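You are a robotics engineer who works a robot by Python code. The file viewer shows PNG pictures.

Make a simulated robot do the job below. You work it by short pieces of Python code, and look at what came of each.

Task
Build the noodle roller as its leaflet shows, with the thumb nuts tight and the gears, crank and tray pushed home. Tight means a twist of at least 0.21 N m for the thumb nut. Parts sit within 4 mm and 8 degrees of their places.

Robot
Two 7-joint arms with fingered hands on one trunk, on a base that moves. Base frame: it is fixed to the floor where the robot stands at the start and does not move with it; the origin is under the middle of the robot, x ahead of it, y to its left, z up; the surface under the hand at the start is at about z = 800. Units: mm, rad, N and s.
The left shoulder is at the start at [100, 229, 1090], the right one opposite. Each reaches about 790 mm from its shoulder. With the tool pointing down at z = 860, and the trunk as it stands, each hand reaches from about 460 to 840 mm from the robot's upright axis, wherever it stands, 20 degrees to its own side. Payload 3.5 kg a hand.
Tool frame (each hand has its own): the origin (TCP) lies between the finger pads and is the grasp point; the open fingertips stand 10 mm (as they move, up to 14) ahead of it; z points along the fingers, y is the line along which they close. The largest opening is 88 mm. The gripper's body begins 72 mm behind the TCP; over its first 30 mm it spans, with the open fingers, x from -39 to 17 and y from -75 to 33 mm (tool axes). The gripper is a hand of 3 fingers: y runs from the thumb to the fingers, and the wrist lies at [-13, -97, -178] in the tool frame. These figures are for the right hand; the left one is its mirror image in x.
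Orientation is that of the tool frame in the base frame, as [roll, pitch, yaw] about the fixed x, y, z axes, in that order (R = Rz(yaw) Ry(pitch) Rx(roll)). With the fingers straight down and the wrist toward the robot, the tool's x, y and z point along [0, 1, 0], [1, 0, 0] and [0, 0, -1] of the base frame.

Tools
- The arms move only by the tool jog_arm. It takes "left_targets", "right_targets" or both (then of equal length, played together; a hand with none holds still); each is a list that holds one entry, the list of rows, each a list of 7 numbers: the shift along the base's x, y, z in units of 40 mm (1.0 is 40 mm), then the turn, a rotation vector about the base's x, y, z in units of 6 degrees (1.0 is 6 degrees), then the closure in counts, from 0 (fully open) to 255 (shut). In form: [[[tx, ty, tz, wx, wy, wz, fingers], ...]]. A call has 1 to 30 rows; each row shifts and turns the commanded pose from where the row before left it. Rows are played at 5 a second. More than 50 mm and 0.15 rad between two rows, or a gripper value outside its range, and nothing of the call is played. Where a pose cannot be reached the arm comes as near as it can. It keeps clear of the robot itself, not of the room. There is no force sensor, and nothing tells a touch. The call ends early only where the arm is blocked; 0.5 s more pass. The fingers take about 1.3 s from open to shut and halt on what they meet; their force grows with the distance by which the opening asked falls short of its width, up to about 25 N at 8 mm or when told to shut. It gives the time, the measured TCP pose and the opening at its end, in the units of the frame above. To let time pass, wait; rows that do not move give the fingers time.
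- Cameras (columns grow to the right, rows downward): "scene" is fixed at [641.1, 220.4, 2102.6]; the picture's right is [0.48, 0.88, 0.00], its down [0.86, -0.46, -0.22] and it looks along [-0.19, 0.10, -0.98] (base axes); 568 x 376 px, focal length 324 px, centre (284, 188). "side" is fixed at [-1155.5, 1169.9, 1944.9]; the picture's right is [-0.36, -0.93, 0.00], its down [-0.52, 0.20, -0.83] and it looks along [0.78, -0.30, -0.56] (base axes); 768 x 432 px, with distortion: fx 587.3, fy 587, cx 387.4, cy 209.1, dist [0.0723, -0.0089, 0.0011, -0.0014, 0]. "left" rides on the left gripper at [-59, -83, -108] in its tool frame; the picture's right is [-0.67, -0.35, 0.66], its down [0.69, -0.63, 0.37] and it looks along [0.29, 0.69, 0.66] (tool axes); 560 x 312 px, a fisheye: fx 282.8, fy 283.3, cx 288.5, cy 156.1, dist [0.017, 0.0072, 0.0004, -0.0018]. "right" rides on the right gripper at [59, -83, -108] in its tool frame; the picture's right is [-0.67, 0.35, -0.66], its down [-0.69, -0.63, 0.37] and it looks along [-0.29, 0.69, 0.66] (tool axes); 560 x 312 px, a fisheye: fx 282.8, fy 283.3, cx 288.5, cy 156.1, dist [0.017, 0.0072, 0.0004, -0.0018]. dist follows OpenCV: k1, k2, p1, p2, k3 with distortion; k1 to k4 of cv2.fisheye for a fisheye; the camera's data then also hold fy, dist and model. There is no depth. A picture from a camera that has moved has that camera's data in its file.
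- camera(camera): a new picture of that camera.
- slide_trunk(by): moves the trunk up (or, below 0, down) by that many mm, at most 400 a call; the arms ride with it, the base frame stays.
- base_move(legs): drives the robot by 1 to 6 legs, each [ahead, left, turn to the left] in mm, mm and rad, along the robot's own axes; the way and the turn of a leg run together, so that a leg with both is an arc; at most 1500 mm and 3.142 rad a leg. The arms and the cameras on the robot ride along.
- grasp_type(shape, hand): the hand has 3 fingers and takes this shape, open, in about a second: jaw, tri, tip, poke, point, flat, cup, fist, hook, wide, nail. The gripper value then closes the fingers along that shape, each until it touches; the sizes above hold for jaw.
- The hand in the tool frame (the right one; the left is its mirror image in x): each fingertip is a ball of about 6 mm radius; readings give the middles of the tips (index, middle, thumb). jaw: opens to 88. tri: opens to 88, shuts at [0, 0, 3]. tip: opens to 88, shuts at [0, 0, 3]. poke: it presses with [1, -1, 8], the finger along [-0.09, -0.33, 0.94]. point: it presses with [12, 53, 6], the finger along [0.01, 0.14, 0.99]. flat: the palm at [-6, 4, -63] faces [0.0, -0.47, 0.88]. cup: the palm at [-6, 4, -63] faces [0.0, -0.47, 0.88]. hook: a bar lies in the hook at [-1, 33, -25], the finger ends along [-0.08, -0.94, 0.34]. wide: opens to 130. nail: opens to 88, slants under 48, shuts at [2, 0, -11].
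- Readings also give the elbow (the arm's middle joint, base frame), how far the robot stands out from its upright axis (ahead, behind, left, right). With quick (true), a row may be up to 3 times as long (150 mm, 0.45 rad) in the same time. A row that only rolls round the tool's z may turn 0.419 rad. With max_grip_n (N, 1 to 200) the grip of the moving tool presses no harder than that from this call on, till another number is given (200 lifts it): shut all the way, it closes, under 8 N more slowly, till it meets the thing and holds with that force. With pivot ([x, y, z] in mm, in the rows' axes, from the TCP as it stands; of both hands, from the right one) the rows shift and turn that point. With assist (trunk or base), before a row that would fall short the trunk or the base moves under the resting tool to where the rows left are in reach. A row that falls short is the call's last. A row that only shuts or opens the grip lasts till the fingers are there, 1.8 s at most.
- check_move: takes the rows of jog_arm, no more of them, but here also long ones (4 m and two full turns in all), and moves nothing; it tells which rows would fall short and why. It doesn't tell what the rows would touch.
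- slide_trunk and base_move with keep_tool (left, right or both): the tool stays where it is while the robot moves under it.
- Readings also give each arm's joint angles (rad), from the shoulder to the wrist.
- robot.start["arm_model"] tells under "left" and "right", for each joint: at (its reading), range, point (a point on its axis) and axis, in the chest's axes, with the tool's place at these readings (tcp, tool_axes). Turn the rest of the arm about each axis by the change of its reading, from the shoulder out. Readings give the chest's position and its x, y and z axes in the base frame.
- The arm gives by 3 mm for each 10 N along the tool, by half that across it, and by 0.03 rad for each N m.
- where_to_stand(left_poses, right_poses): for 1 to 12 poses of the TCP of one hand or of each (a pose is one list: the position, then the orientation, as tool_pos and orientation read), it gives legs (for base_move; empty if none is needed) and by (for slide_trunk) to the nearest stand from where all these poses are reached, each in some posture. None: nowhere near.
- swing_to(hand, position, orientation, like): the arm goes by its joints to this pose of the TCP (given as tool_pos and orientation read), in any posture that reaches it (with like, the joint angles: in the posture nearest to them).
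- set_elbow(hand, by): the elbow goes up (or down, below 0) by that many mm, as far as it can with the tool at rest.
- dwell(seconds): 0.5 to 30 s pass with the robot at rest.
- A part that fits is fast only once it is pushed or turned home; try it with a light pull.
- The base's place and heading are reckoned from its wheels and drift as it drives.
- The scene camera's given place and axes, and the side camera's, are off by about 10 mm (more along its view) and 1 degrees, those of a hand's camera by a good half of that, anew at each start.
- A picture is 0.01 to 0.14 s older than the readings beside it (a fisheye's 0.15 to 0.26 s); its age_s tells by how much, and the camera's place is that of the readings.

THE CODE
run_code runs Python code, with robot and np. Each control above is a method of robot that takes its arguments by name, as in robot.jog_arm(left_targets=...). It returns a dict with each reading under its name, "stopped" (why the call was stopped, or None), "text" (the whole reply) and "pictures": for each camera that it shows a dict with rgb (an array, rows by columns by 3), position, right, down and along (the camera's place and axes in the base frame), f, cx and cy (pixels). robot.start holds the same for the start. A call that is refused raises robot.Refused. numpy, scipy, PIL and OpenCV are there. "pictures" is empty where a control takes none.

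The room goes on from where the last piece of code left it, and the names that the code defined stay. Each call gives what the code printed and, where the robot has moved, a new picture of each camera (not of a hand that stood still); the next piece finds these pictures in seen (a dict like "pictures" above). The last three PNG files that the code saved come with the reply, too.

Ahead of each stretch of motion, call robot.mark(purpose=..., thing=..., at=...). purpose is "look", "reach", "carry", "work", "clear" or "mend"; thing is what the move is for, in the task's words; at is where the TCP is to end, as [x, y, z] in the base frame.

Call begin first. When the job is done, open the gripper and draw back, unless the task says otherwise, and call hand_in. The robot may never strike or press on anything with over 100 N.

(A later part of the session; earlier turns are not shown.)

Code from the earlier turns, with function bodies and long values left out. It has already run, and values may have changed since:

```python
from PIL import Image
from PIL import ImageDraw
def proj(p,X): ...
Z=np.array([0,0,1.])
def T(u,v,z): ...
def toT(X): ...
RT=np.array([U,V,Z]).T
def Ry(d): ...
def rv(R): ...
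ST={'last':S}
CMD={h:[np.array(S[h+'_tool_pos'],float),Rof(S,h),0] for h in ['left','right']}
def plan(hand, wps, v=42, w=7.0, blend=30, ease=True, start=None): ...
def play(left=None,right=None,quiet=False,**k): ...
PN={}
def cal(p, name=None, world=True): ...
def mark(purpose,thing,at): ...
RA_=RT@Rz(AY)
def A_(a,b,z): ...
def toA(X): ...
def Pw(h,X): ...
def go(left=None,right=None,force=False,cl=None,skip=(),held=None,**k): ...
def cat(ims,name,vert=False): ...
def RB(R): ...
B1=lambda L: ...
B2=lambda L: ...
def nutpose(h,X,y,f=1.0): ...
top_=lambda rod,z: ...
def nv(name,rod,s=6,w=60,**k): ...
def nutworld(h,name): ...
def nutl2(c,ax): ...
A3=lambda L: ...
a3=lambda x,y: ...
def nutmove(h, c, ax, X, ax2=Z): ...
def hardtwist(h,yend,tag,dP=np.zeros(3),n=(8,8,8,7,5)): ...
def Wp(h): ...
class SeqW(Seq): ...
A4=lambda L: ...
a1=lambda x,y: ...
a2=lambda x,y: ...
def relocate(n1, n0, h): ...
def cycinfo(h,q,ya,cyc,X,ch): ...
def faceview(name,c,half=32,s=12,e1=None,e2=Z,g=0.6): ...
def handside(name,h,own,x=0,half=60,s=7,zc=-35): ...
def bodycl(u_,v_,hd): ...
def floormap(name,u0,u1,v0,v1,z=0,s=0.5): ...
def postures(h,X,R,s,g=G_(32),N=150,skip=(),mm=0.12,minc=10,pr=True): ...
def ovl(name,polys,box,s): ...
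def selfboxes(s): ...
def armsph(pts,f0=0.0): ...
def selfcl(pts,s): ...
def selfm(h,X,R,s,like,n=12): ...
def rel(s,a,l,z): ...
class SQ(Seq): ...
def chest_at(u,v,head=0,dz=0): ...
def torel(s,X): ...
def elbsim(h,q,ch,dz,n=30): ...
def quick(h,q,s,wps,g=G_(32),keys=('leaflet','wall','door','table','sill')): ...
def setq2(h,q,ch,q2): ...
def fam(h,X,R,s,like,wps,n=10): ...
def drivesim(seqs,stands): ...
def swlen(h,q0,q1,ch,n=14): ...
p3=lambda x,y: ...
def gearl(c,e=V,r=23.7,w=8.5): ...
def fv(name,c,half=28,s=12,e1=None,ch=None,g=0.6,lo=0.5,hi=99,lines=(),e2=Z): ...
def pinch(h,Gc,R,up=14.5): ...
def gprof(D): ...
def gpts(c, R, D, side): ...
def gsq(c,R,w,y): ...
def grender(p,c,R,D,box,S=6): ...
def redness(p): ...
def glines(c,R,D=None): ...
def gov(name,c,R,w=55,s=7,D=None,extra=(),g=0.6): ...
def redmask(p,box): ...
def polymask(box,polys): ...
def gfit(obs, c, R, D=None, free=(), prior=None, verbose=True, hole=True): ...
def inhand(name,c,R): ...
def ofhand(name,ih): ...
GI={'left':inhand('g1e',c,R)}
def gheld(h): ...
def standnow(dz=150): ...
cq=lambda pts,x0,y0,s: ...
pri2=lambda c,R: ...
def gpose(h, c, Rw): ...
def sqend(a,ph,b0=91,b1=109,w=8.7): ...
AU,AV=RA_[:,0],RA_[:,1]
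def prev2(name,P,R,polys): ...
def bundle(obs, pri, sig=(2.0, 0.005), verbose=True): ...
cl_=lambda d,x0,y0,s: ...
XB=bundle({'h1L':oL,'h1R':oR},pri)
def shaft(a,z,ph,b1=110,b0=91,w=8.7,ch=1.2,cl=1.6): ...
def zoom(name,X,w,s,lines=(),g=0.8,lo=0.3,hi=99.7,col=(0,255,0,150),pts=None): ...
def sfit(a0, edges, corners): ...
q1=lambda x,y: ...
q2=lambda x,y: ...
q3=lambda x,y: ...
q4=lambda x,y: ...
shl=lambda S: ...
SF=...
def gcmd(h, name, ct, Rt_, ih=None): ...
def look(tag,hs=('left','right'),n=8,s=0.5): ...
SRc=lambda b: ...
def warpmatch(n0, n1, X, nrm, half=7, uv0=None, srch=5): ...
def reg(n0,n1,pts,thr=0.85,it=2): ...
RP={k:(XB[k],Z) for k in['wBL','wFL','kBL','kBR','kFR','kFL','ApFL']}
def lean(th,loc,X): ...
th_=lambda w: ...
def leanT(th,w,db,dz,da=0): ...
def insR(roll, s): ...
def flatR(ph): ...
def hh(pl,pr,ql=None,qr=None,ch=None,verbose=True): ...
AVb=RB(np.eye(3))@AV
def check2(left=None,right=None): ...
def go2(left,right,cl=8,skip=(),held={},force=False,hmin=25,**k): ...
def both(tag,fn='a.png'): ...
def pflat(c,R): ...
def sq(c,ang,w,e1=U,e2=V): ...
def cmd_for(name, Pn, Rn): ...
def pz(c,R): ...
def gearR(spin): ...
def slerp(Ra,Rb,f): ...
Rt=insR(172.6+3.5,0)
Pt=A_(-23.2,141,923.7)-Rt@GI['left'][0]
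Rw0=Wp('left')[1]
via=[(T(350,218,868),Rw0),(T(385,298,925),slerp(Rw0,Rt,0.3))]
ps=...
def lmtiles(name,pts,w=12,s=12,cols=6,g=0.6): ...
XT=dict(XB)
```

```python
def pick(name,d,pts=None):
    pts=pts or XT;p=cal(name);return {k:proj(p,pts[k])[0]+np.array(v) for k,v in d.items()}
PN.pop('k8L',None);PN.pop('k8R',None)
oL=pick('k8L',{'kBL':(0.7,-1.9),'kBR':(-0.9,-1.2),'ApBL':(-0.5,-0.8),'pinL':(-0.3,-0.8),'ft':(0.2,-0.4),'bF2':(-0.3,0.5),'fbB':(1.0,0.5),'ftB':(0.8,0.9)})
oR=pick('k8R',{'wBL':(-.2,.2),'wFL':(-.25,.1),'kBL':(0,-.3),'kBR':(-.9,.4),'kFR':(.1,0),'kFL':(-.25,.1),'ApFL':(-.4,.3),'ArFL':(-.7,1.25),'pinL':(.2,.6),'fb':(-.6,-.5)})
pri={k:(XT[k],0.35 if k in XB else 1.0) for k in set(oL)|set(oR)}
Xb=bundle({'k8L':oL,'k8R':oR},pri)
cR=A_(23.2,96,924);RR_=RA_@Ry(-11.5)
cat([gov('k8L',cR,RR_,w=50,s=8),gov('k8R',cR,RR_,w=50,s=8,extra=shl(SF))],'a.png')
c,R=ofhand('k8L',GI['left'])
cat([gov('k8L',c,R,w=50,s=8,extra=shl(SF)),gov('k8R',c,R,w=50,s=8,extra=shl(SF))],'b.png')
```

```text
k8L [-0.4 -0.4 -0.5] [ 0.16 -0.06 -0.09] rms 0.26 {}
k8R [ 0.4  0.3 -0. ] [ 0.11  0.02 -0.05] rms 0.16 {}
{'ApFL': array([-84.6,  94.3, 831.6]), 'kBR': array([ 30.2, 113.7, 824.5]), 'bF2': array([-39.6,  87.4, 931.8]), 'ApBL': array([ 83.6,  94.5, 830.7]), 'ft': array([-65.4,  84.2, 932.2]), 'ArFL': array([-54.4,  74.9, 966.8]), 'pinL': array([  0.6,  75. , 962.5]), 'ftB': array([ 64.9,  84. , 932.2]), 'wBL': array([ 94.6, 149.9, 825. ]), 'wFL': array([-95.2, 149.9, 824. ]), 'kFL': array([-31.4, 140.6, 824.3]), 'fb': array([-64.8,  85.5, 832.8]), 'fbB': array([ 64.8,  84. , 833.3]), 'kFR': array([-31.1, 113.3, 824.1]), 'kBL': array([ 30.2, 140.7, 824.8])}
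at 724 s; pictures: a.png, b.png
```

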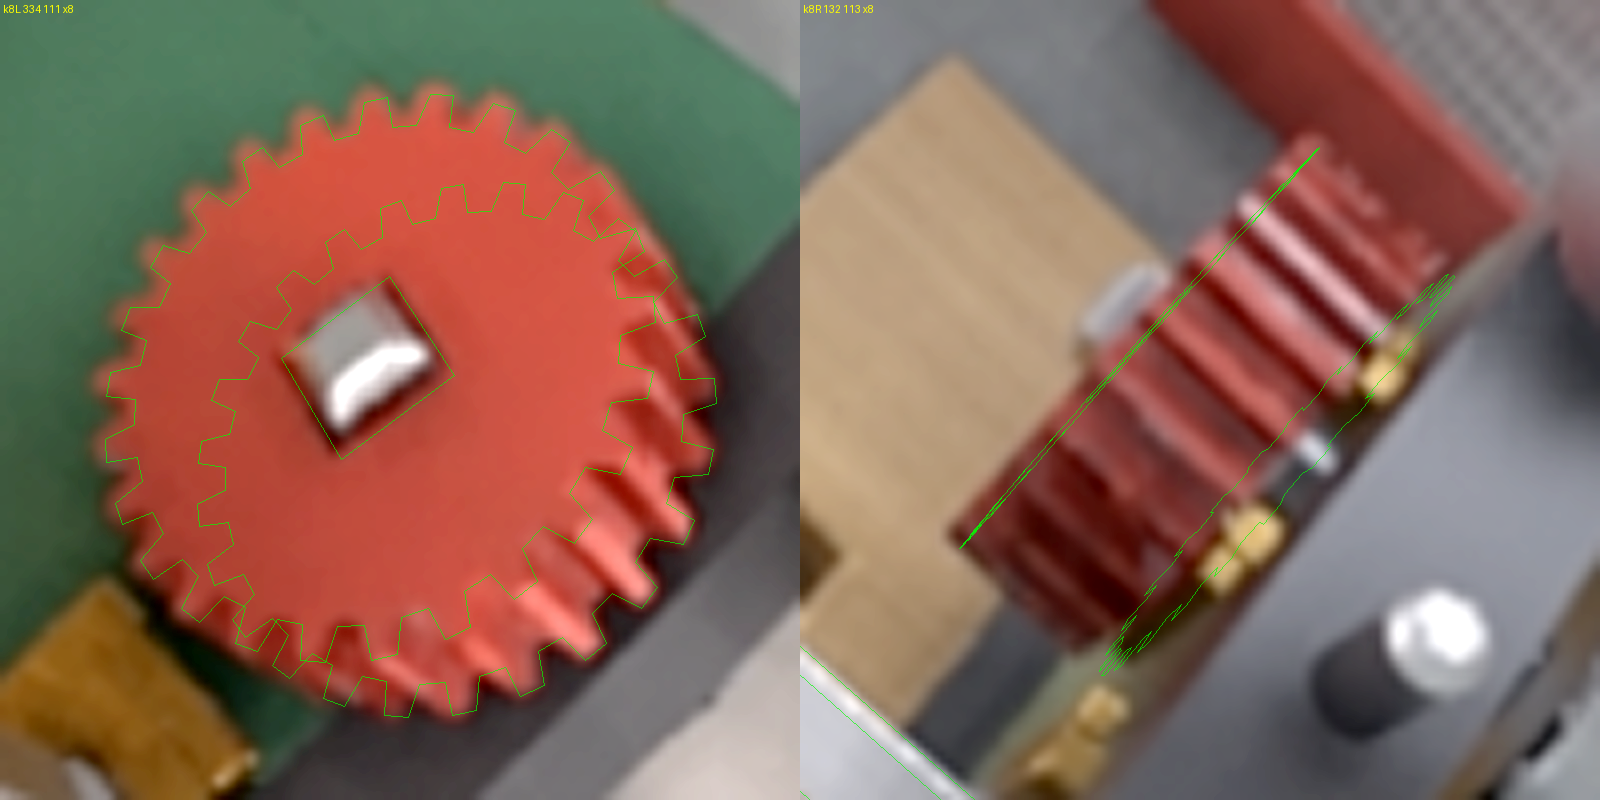

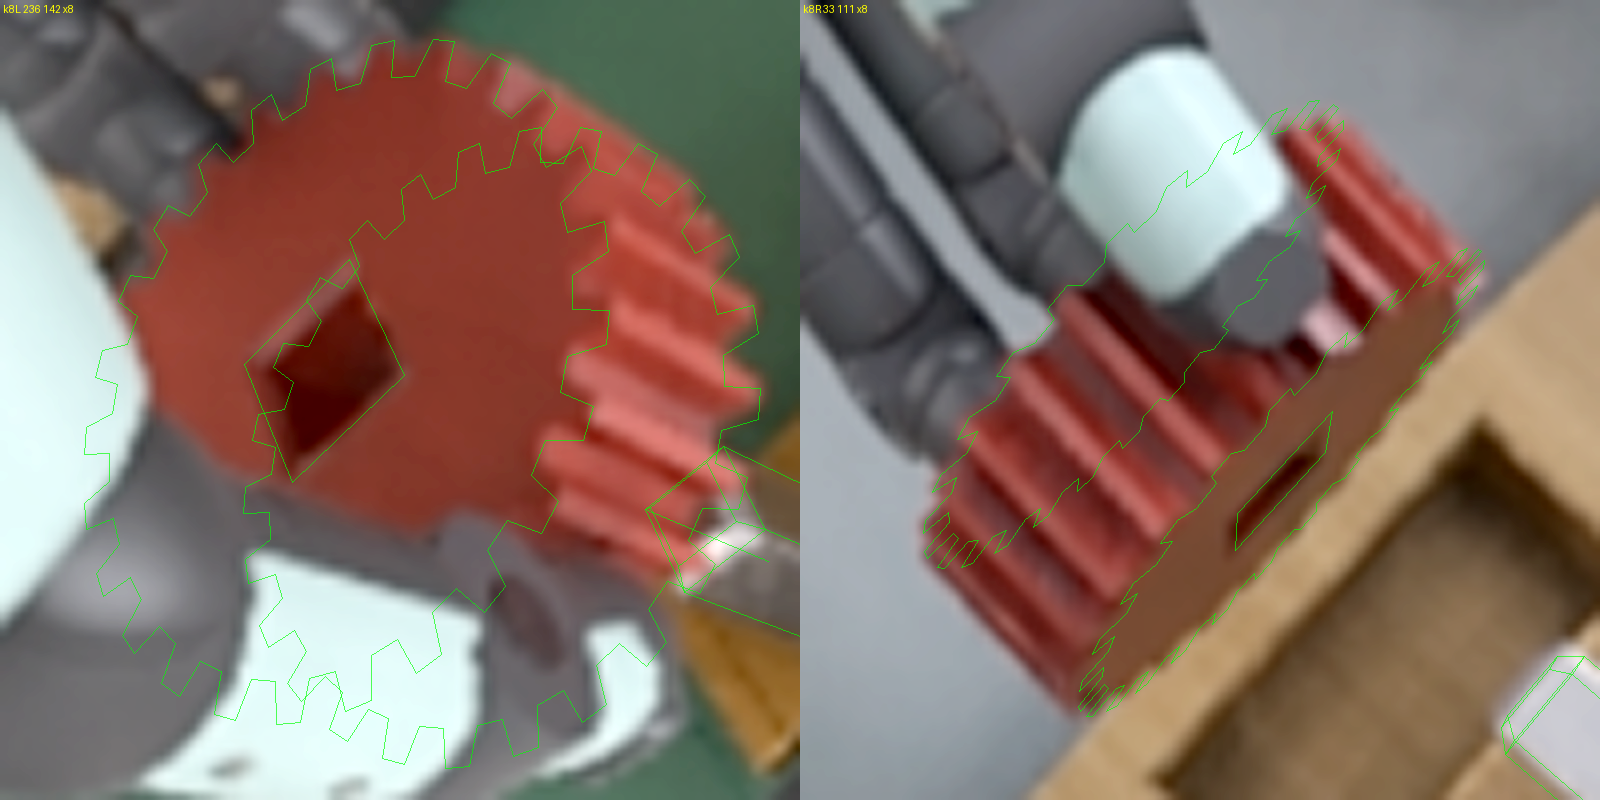

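```python
f8=lambda pts,x0,y0,s=8:[((x+.5)/s-.5+x0,(y+.5)/s-.5+y0) for x,y in pts]
ocL=[f8([(0,100),(120,280),(160,390),(230,455),(420,520),(470,495),(560,540),(690,585),(720,560),(700,500),(750,470),(800,470),(800,800),(0,800)],236,142),f8([(60,170),(130,200),(140,260),(90,270)],236,142)]
ocR=[f8([(250,60),(430,40),(500,170),(540,270),(520,350),(440,365),(330,300),(250,190)],33,111),f8([(680,290),(800,150),(800,800),(230,800),(290,690),(480,500)],33,111)]
c1,R1,_=gfit([('k8L',ocL),('k8R',ocR)],c,R)
print(toA(c1).round(2),(RA_.T@R1).round(3),inhand('k8L',c1,R1)[0].round(2))
cat([gov('k8L',c1,R1,w=50,s=8,extra=shl(SF)),gov('k8R',c1,R1,w=50,s=8,extra=shl(SF))],'b.png')
reg('k8L','k4L',{k:(XT[k],n_) for k,n_ in dict(kBL=Z,kBR=Z,ApBL=Z,pinL=AV,ft=AV,bF2=AV,fbB=AV,ftB=AV,tR=AV,ArFL=Z,ArBL=Z).items()})
cat([zoom('k4L',A_(-23,102,924),25,16,lines=shl(SF)),zoom('k8R',A_(-23,100,924),25,16,lines=shl(SF))],'a.png')
```

```text
gfit c [466.53 270.09 922.48] rot(u,v,z) [  0.9 177.8  -1.5] sd [0.02 0.04 0.06 0.07 0.05 0.08] cost 89.6 {}
[-24.95 143.81 922.48] [[-0.999  0.023  0.037]
 [ 0.022  1.    -0.018]
 [-0.038 -0.017 -0.999]] [2.97 1.33 3.93]
locate k4L [-0.1  1.8  0.6] [ 0.12 -0.15  0.02] [ 0.2  0.1 -0.5  0.3  0.  -0.   0.   0.2 -0.  -0.1 -0.3 -0.3  0.   0.   0.1  0.  -0.   0.1  0.4 -0.2]
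['kBL', 'kBR', 'ApBL', 'pinL', 'ft', 'bF2', 'fbB', 'ftB', 'tR', 'ArBL']
at 724 s; pictures: b.png, a.png
```

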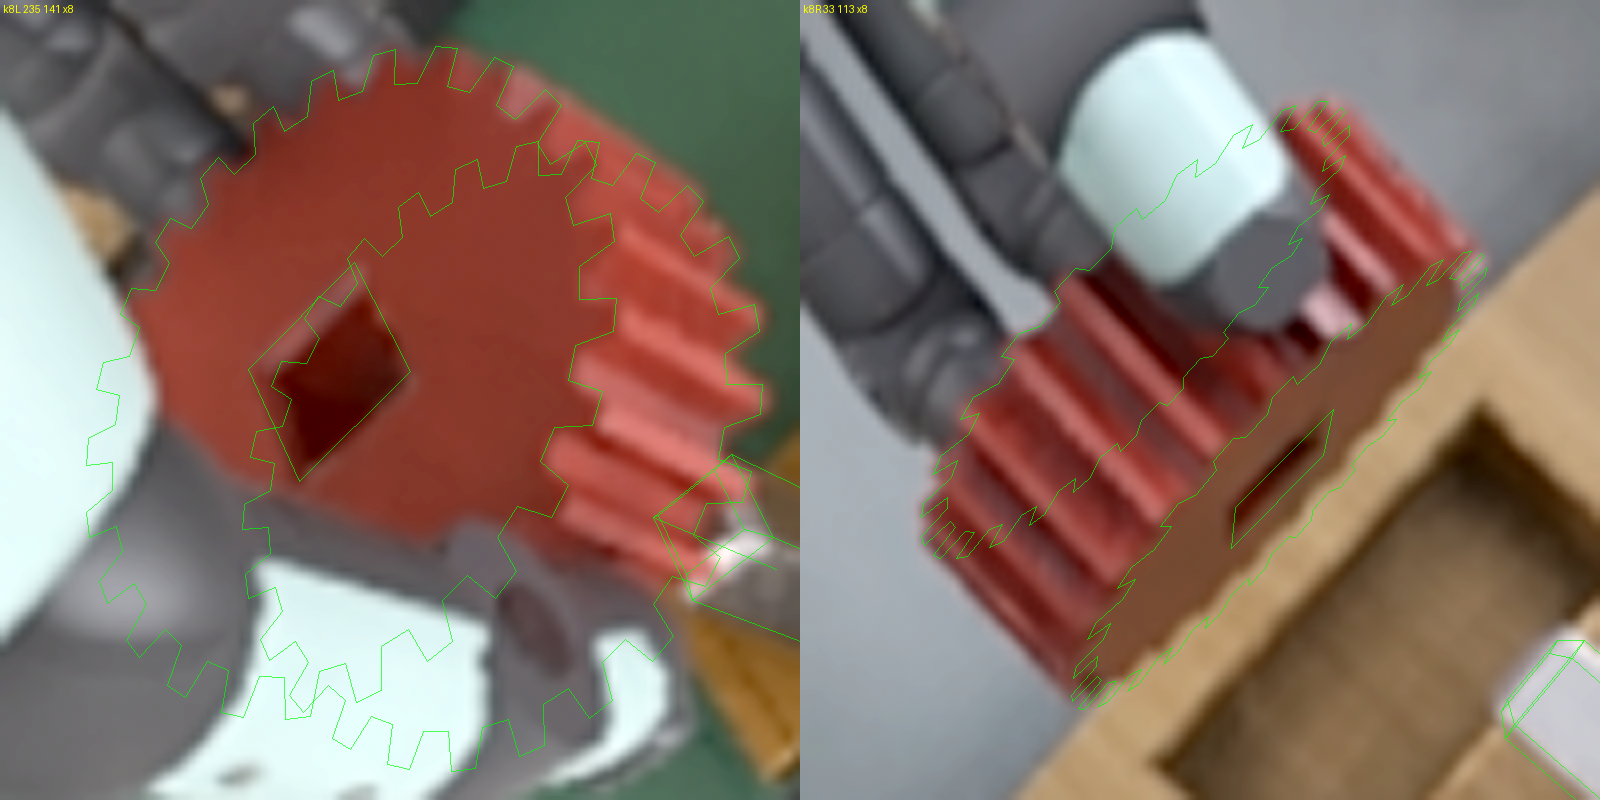

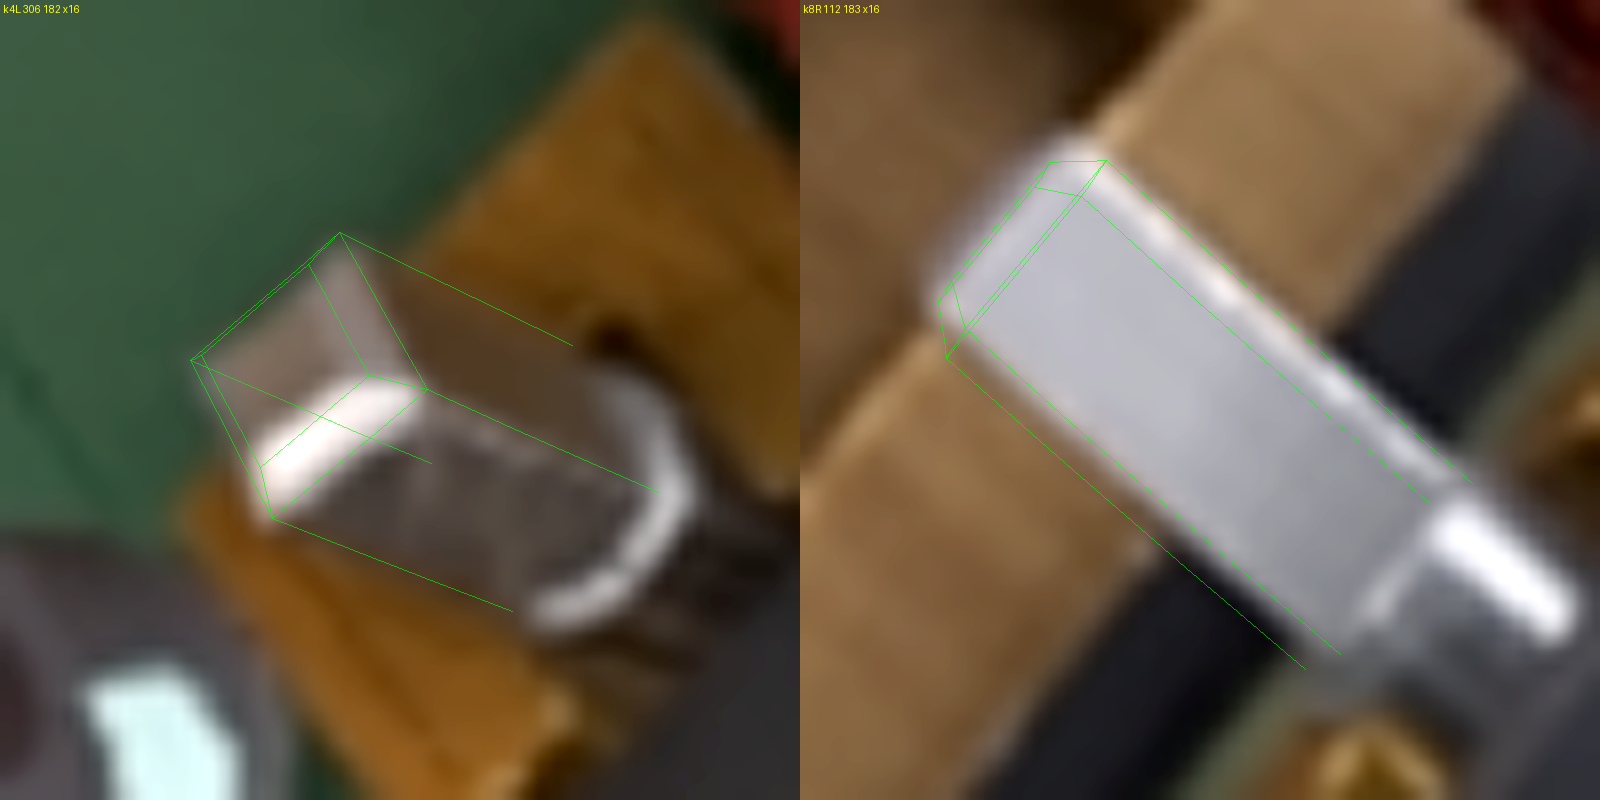

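```python
GI['left']=inhand('k8L',c1,R1)
Rg=RA_@Ry(180-7.4+3.6)
Pc,Rc=gcmd('left','k8L',A_(-23.2,122,923.8),Rg)
P_,R_,g_0=CMD['left'];print(toT(Pc-P_).round(1),np.degrees(RT.T@rv(Rc@R_.T)).round(1))
ps=[(Pc+AVb*d,Rc,g_0) for d in (16,6,0)]
mark('carry','second gear',Pc)
r=play(left=ps)
look('k9')
RPL={k:(XT[k],n_) for k,n_ in dict(kBL=Z,kBR=Z,ApBL=Z,pinL=AV,ft=AV,bF2=AV,fbB=AV,ftB=AV,tR=AV,ArFL=Z,ArBL=Z).items()}
RPR={k:(XT[k],Z) for k in 'wBL wFL kBL kBR kFR kFL ApFL ArFL ArBL pinL fb bF tR'.split()}
reg('k8L','k9L',RPL);reg('k8R','k9R',RPR)
c,R=ofhand('k9L',GI['left']);print(toA(c).round(2),(RA_.T@R).round(3))
cat([gov('k9L',c,R,w=50,s=8,extra=shl(SF)),gov('k9R',c,R,w=50,s=8,extra=shl(SF))],'b.png')
```

```text
[  1.2 -21.8   1.5] [ 0.9 -1.7  1.3]
t 725.0 stopped None base [-142.6, 193.5, 0.274] chest [-150.4, 191.2, 1230.4]
left T [450.  225.5 924.5] err [ 0.7  0.  -0.4] rot err [0.1  0.17 0.21] w 36.9 elb [166. 524. 997.] q [ 0.61  0.34 -0.35  1.36  1.71 -1.49  2.39]
left settled [471.8 252.3 924.1] err [-0.3  1.  -0.8] [0.15 0.07 0.07]
locate k9L [-0.4  0.4  0.6] [ 0.09 -0.19 -0.05] [ 0.2  0.3 -0.  -0.2 -0.2 -0.   0.1  0.1  0.  -0.1 -0.2  0.   0.1  0.2 -0.2 -0.2  0.3  0. ]
['kBL', 'kBR', 'ApBL', 'pinL', 'ft', 'fbB', 'ftB', 'tR', 'ArBL']
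locate k9R [ 0.5  0.4 -0.1] [ 0.16  0.06 -0.05] [-0.1 -0.1 -0.3 -0.2 -0.1 -0.   2.2  2.5 -0.1 -0.   0.1  0.1 -0.1 -0.   0.1  0.  -0.1 -0.3 -0.1  0.  -0.1 -0.3]
['wBL', 'wFL', 'kFR', 'kFL', 'ApFL', 'ArFL', 'ArBL', 'pinL', 'fb', 'bF', 'tR']
[-23.33 122.29 923.26] [[-0.998  0.001  0.066]
 [ 0.001  1.     0.001]
 [-0.066  0.001 -0.998]]
at 726 s; pictures: scene, left, side, b.png
```

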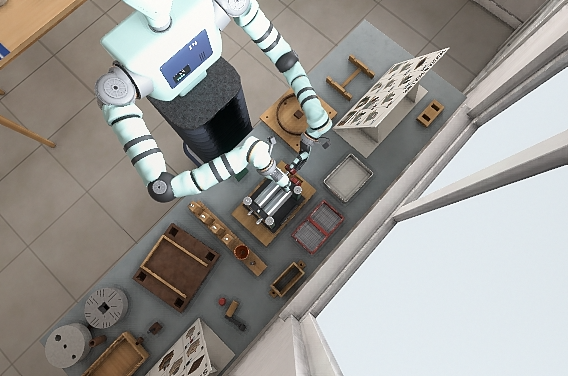

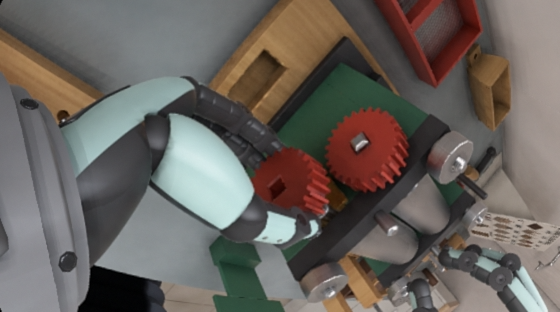

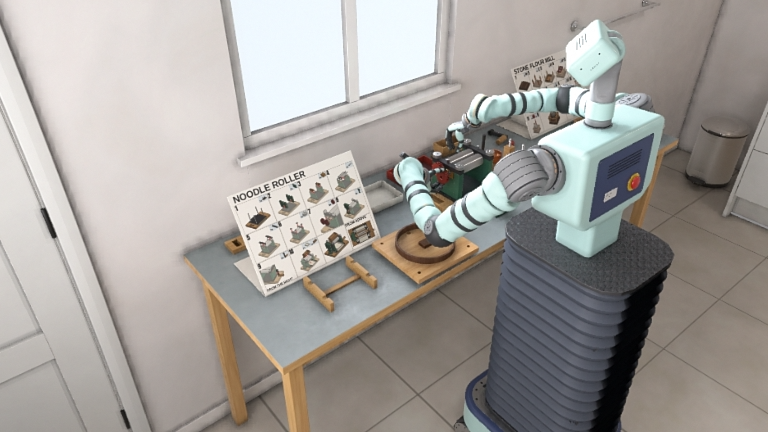

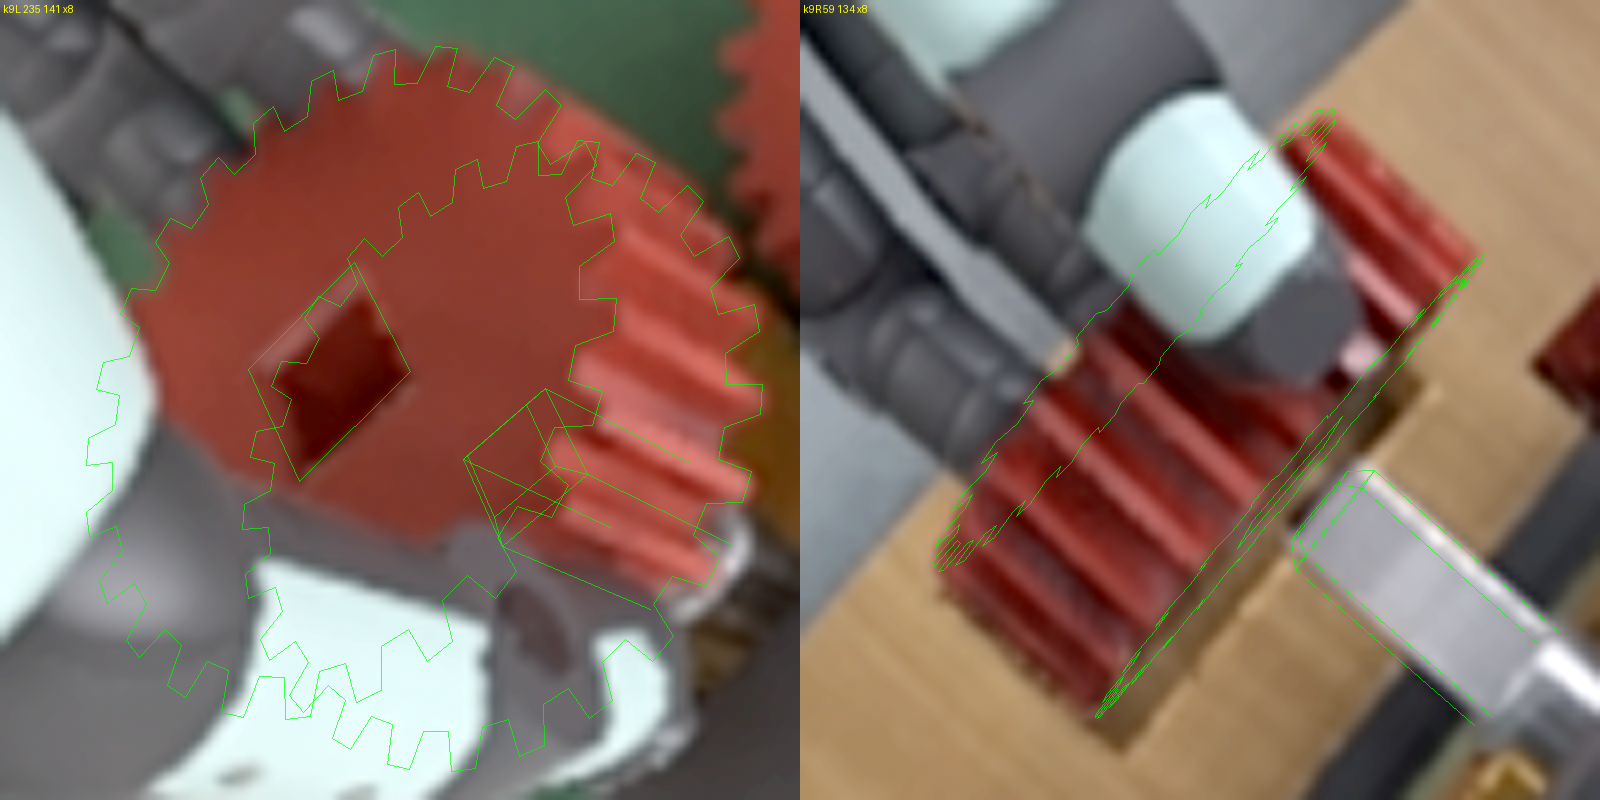

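```python
P_,R_,g_0=CMD['left'];P0g=P_+Z*0.6+RB(np.eye(3))@AU*0.1
ps=[(P0g-AVb*d,R_,g_0) for d in (2,5,9,14,19)]
mark('work','second gear (slide on the shaft)',ps[-1][0])
r=play(left=ps)
look('l1');reg('k9L','l1L',RPL);reg('k9R','l1R',RPR)
c,R=ofhand('l1L',GI['left']);print(toA(c).round(2),(RA_.T@R).round(3))
cat([gov('l1L',c,R,w=50,s=8,extra=shl(SF)),gov('l1R',c,R,w=50,s=8,extra=shl(SF))],'b.png')
```

```text
t 726.9 stopped None base [-142.6, 193.5, 0.274] chest [-150.2, 191.4, 1230.4]
left T [448.5 206.8 925.9] err [-0.5  0.3  0.4] rot err [0.04 0.11 0.15] w 37.2 elb [ 170.  513. 1001.] q [ 0.63  0.3  -0.38  1.35  1.68 -1.46  2.41]
left settled [471.  232.3 926.9] err [-1.5  0.1  1.3] [0.14 0.12 0.07]
locate l1L [ 0.2  1.1 -0.1] [ 0.09 -0.13 -0.16] [ 0.  -0.  -0.5  0.7 -0.2 -0.   0.2 -0.1 -0.  -0.2  0.6 -0.3 -0.2  0.1 -0.2 -0.1 -0.   0.   0.3  0.2]
['kBL', 'kBR', 'ApBL', 'pinL', 'ft', 'fbB', 'ftB', 'tR', 'ArFL', 'ArBL']
locate l1R [ 0.8 -0.  -0.1] [ 0.04 -0.01 -0.03] [ 0.2  0.2  0.3  0.3 -1.5 -1.5  0.1  0.  -0.1  0.  -0.1 -0.1 -0.1 -0.   0.   0.3  0.2 -0.2  0.2  0.2]
['wBL', 'wFL', 'kFL', 'ApFL', 'ArFL', 'ArBL', 'pinL', 'fb', 'bF', 'tR']
[-23.48 102.88 925.27] [[-0.998 -0.001  0.066]
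 [-0.001  1.     0.001]
 [-0.066  0.    -0.998]]
at 727 s; pictures: scene, left, side, b.png
```

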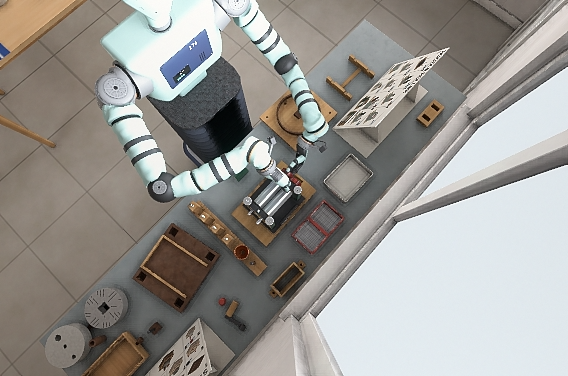

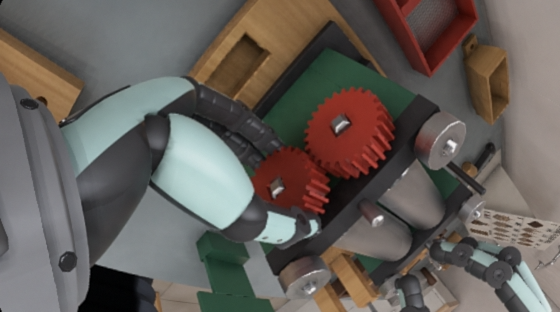

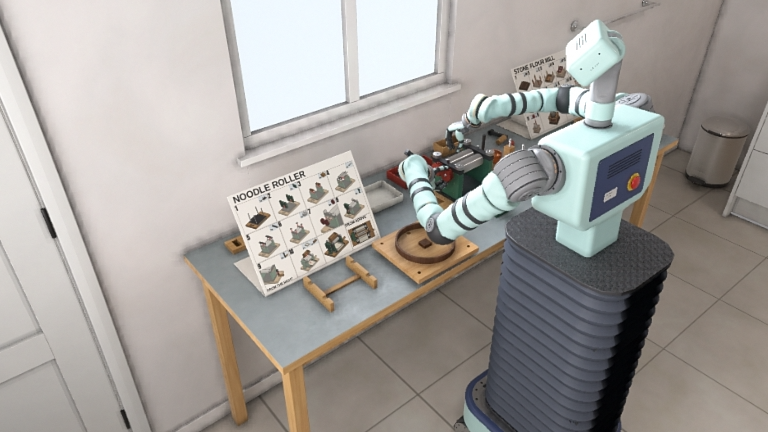

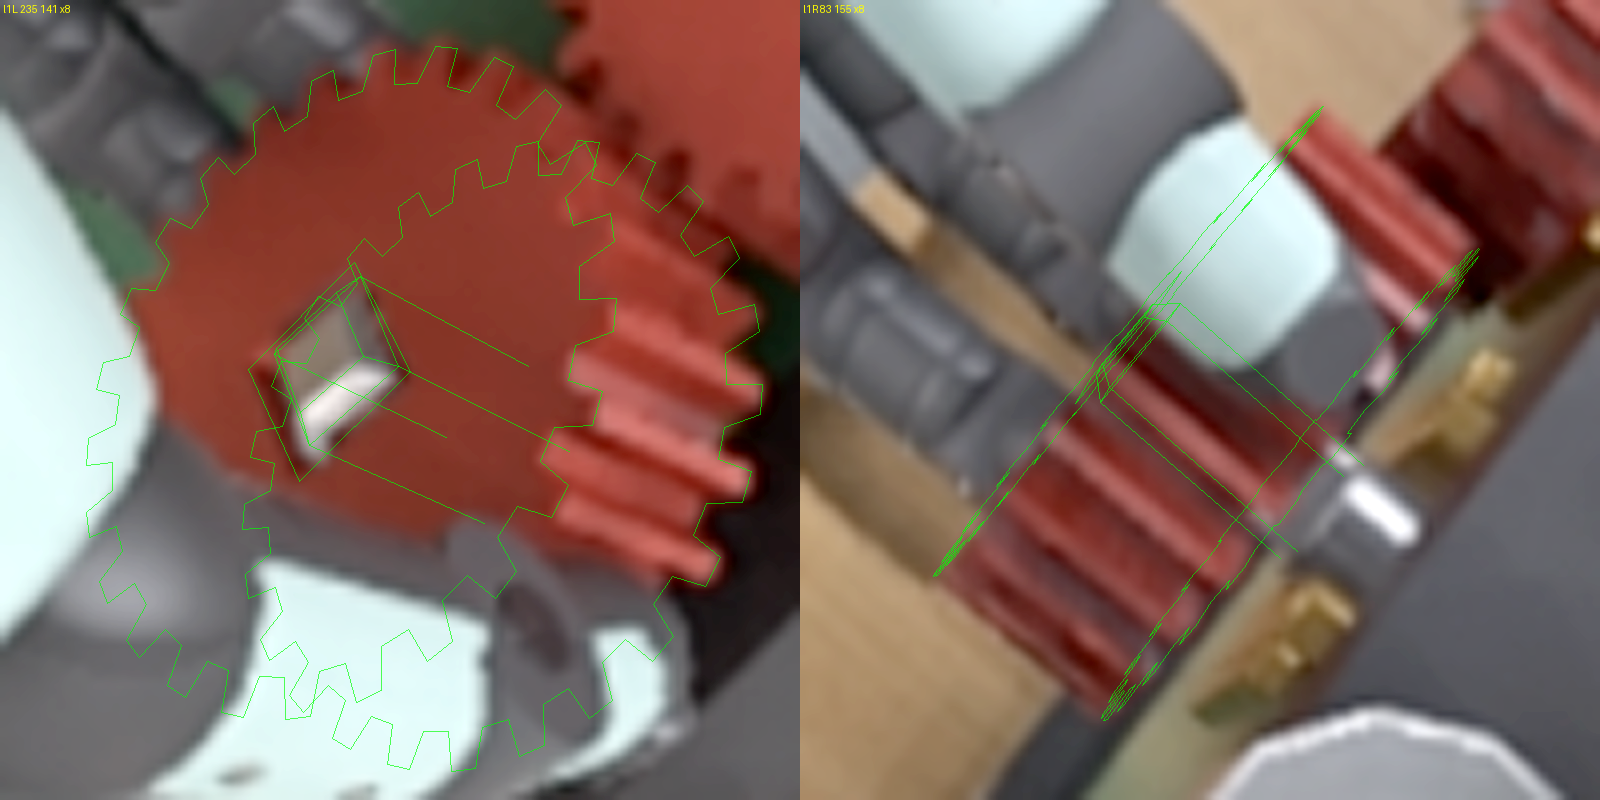

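```python
P_,R_,g_0=CMD['left'];P1g=P_-Z*1.0
ps=[(P1g-AVb*d,R_,g_0) for d in (3,6,8.5,11)]
mark('work','second gear (push home)',ps[-1][0])
r=play(left=ps)
look('l2');reg('l1L','l2L',RPL);reg('k8R','l2R',{k:v for k,v in RPR.items() if k not in('kBL','kBR','kFR','kFL')})
c,R=ofhand('l2L',GI['left']);print(toA(c).round(2),(RA_.T@R).round(3),ST['last']['left_width'],ST['last']['left_fingertips'])
cat([gov('l2L',c,R,w=50,s=8,extra=shl(SF)),gov('l2R',c,R,w=50,s=8,extra=shl(SF))],'b.png')
cat([fv(n,A_(0,98,924),50,8,e1=AU,e2=AV) for n in('k8R','l2R')],'a.png')
```

```text
t 728.5 stopped None base [-142.7, 193.6, 0.275] chest [-152.2, 194.0, 1230.0]
left T [449.4 198.3 924.6] err [0.7 2.8 0.1] rot err [0.04 0.17 0.21] w 37.5 elb [172. 509. 999.] q [ 0.65  0.29 -0.38  1.32  1.66 -1.45  2.4 ]
left settled [473.7 224.  924.5] err [ 1.2  2.7 -0.1] [-0.04  0.11  0.07]
locate l2L [-0.9  1.9  1.2] [ 0.   -0.2  -0.11] [ 0.3 -0.3  0.3 -0.3 -0.2  0.   0.2  0.   0.4 -0.  -0.5  0.3  0.  -0.1 -0.2  0.3 -0.3  0.2 -0.  -0.1]
['kBL', 'kBR', 'ApBL', 'pinL', 'ft', 'fbB', 'ftB', 'tR', 'ArFL', 'ArBL']
locate l2R [ 0.6  0.4 -1. ] [ 0.06  0.05 -0.02] [ 0.   0.2  0.   0.  -0.   0.1 -0.   0.  -0.  -0.1 -0.   0.1 -0.  -0.2  0.  -0.1]
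['wBL', 'wFL', 'ApFL', 'ArFL', 'ArBL', 'pinL', 'fb', 'tR']
[-22.12  95.6  924.08] [[-0.998 -0.     0.065]
 [-0.     1.    -0.001]
 [-0.065 -0.001 -0.998]] 37.5 [[-6.7, 24.0, 3.3], [9.9, 25.0, 3.0], [-0.1, -24.6, 1.2]]
at 729 s; pictures: scene, left, side, b.png, a.png
```

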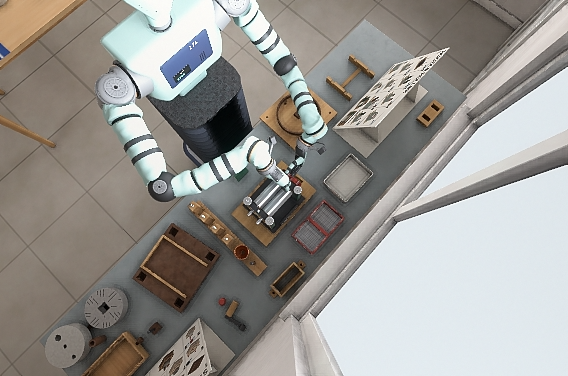

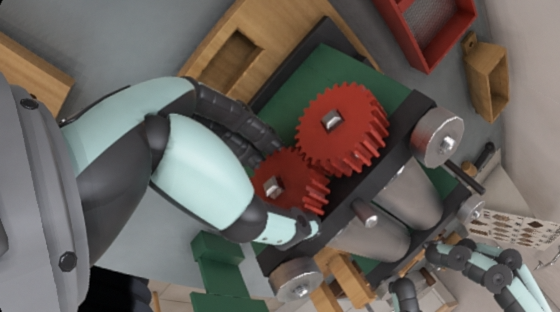

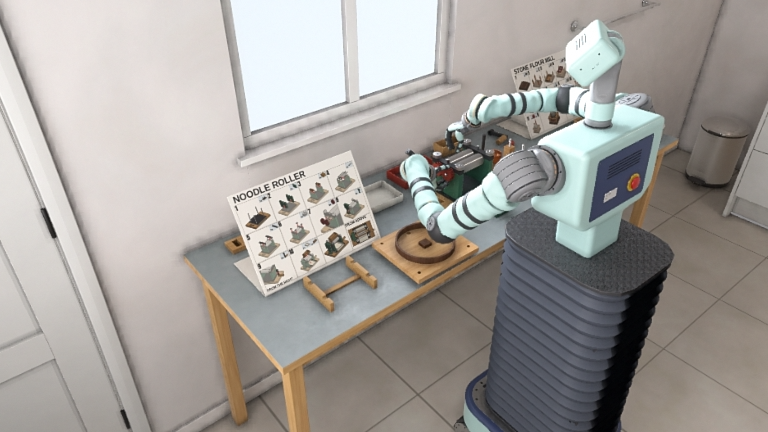

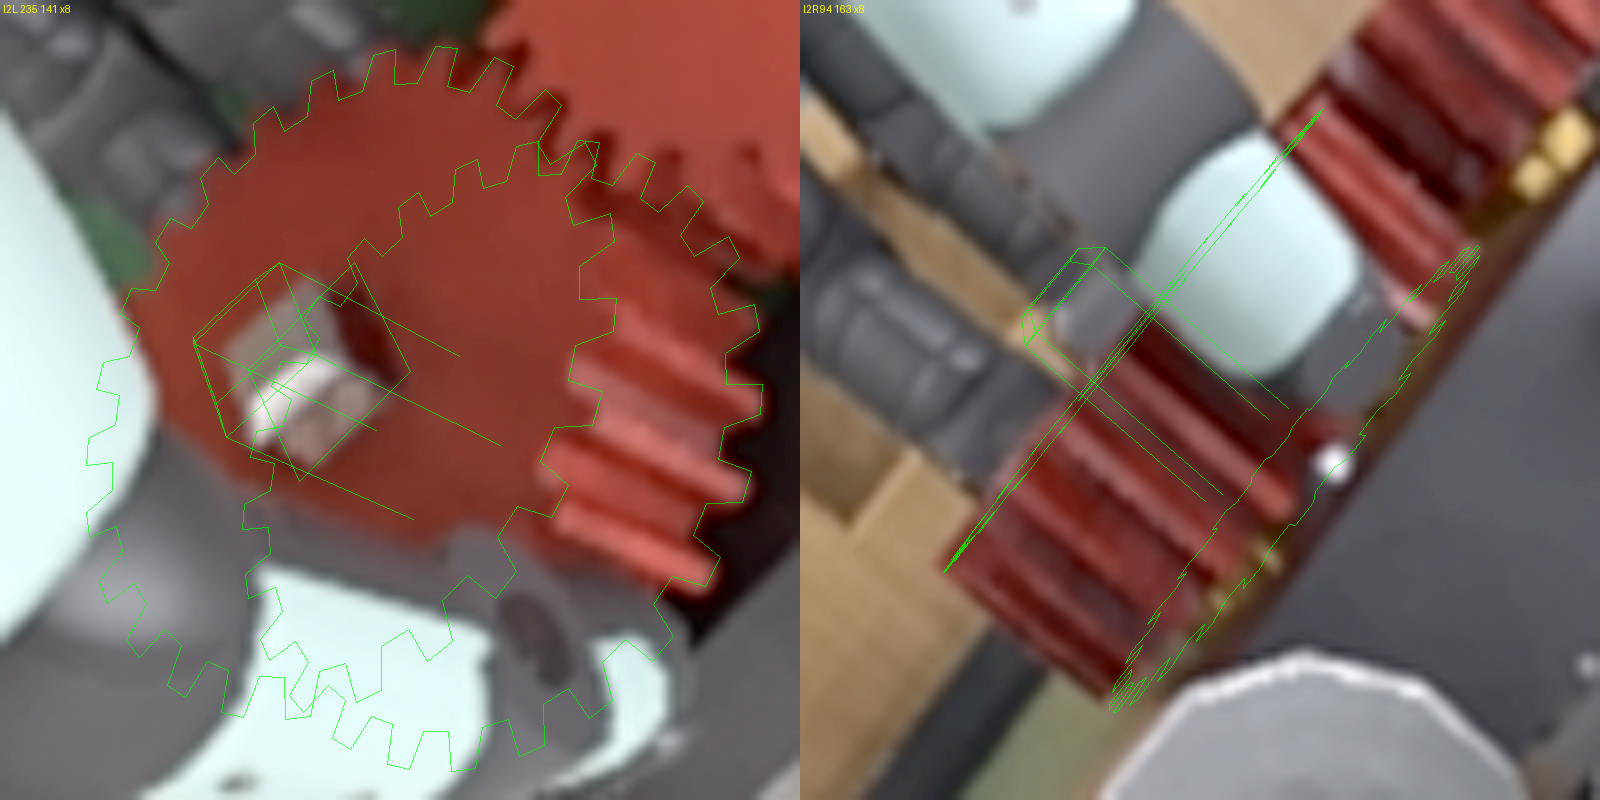

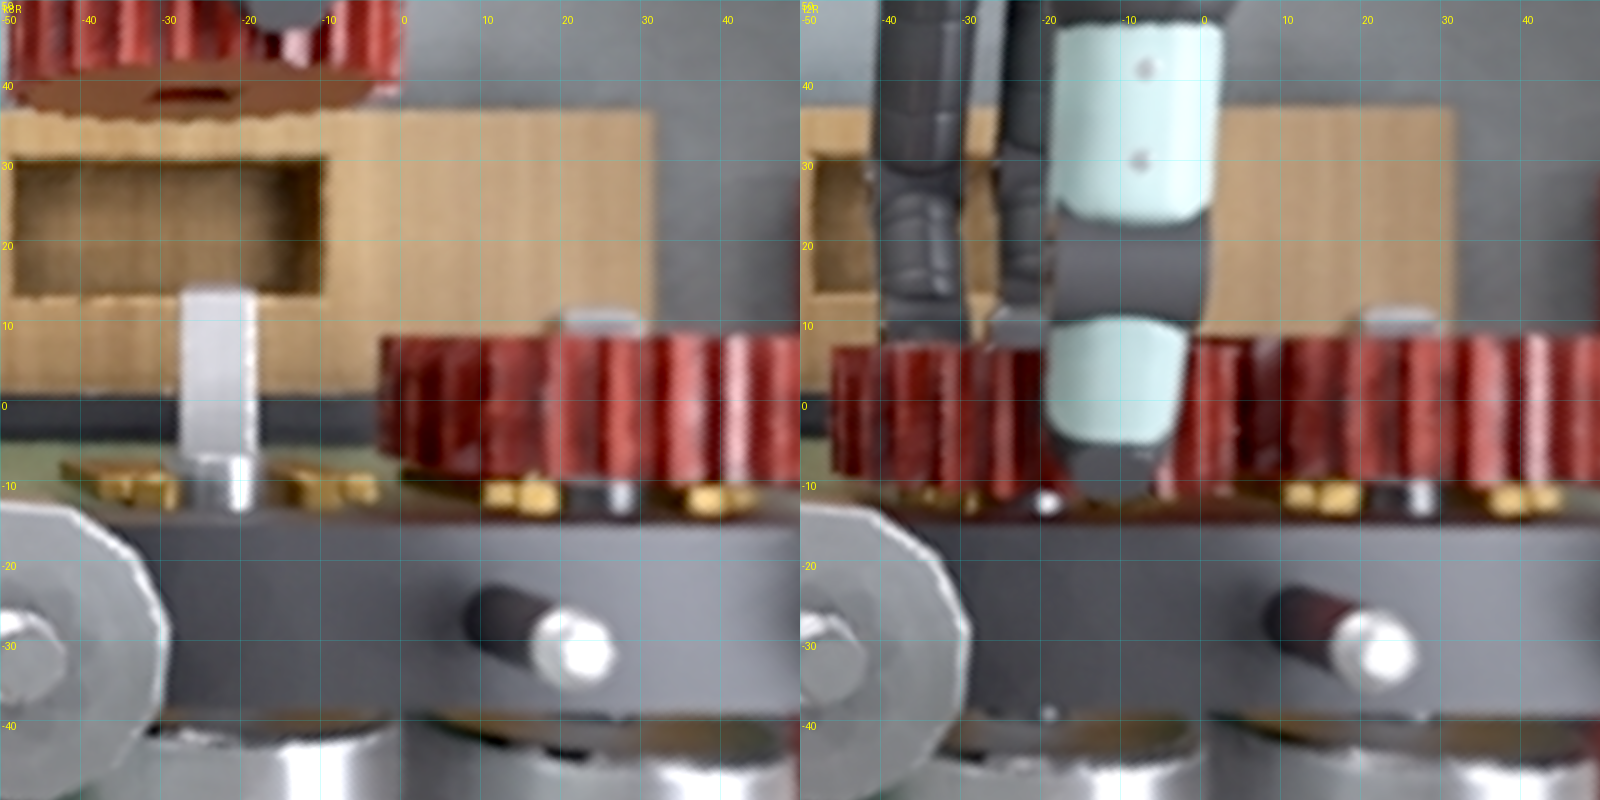

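```python
P_,R_,g_0=CMD['left'];Ppush=P_.copy()
ps=[(P_+AVb*d,R_,g_0) for d in (3,5.5)]
mark('work','second gear (light pull)',ps[-1][0])
r=play(left=ps)
RPR2={k:v for k,v in RPR.items() if k not in('kBL','kBR','kFR','kFL','tR','bF')}
look('l3');reg('l1L','l3L',RPL);reg('k8R','l3R',RPR2)
c,R=ofhand('l3L',GI['left']);print(toA(c).round(2),ST['last']['left_width'],ST['last']['left_fingertips'])
ps=[(P_+AVb*d,R_,g_0) for d in (8,10.5)]
r=play(left=ps)
look('l4');reg('l1L','l4L',RPL);reg('k8R','l4R',RPR2)
c,R=ofhand('l4L',GI['left']);print(toA(c).round(2),ST['last']['left_width'],ST['last']['left_fingertips'])
cat([gov(n,*ofhand(n,GI['left']),w=50,s=8) for n in('l3L','l4L')],'b.png')
cat([fv(n,A_(0,90,924),40,10,e1=AU,e2=AV) for n in('l3R','l4R')],'a.png')
```

```text
t 729.6 stopped None base [-142.6, 193.5, 0.274] chest [-151.3, 191.0, 1229.8]
left T [451.3 200.5 925.3] err [ 2.5 -0.5  0.8] rot err [0.1  0.17 0.1 ] w 37.7 elb [ 168.  512. 1000.] q [ 0.64  0.29 -0.38  1.33  1.67 -1.45  2.41]
left settled [472.9 226.3 925.7] err [ 0.4 -0.5  1.1] [0.15 0.17 0.04]
locate l3L [-0.8  1.1  0.4] [ 0.04 -0.14 -0.16] [ 0.3 -0.2 -0.2  0.   0.1 -0.2 -0.  -0.1  0.2  0.1 -0.2  0.3  0.1 -0.1 -0.2  0.3 -0.1  0.1  0.  -0.1]
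['kBL', 'kBR', 'ApBL', 'pinL', 'ft', 'fbB', 'ftB', 'tR', 'ArFL', 'ArBL']
locate l3R [ 0.2  1.8 -0.5] [0.01 0.   0.07] [ 0.2  0.  -0.   0.  -0.   0.   0.  -0.  -0.1 -0.  -0.  -0.  -0.   0. ]
['wBL', 'wFL', 'ApFL', 'ArFL', 'ArBL', 'pinL', 'fb']
[-22.62  97.   924.48] 37.7 [[-6.7, 24.0, 3.3], [9.9, 25.0, 3.0], [-0.1, -24.6, 1.2]]
t 730.7 stopped None base [-142.6, 193.5, 0.274] chest [-151.7, 190.9, 1229.8]
left T [449.6 204.7 924.8] err [ 0.6 -1.3  0.3] rot err [0.1  0.05 0.1 ] w 37.7 elb [168. 509. 999.] q [ 0.63  0.29 -0.36  1.34  1.67 -1.48  2.4 ]
left settled [472.7 231.3 924.6] err [ 0.2 -0.5  0. ] [0.15 0.13 0.08]
locate l4L [-0.5  1.   1. ] [ 0.11 -0.13 -0.01] [ 0.1  0.   0.3 -0.2  0.  -0.2  0.1 -0.   0.3 -0.2 -1.4  0.8 -0.2  0.3  0.1 -0.2  0.1 -0.   0.1 -0.  -0.2 -0. ]
['kBL', 'kBR', 'ApBL', 'pinL', 'ft', 'bF2', 'fbB', 'ftB', 'tR', 'ArFL', 'ArBL']
locate l4R [ 0.1  1.7 -0.5] [-0.01  0.01  0.04] [ 0.2  0.2  0.  -0.  -0.2 -0.   0.1  0.1 -0.2 -0.2  0.   0.1  0.  -0. ]
['wBL', 'wFL', 'ApFL', 'ArFL', 'ArBL', 'pinL', 'fb']
[-22.8  101.83 924.14] 37.3 [[-5.0, 24.7, 3.1], [9.0, 24.6, 3.5], [-0.1, -24.6, 1.2]]
at 731 s; pictures: scene, left, side, b.png, a.png
```

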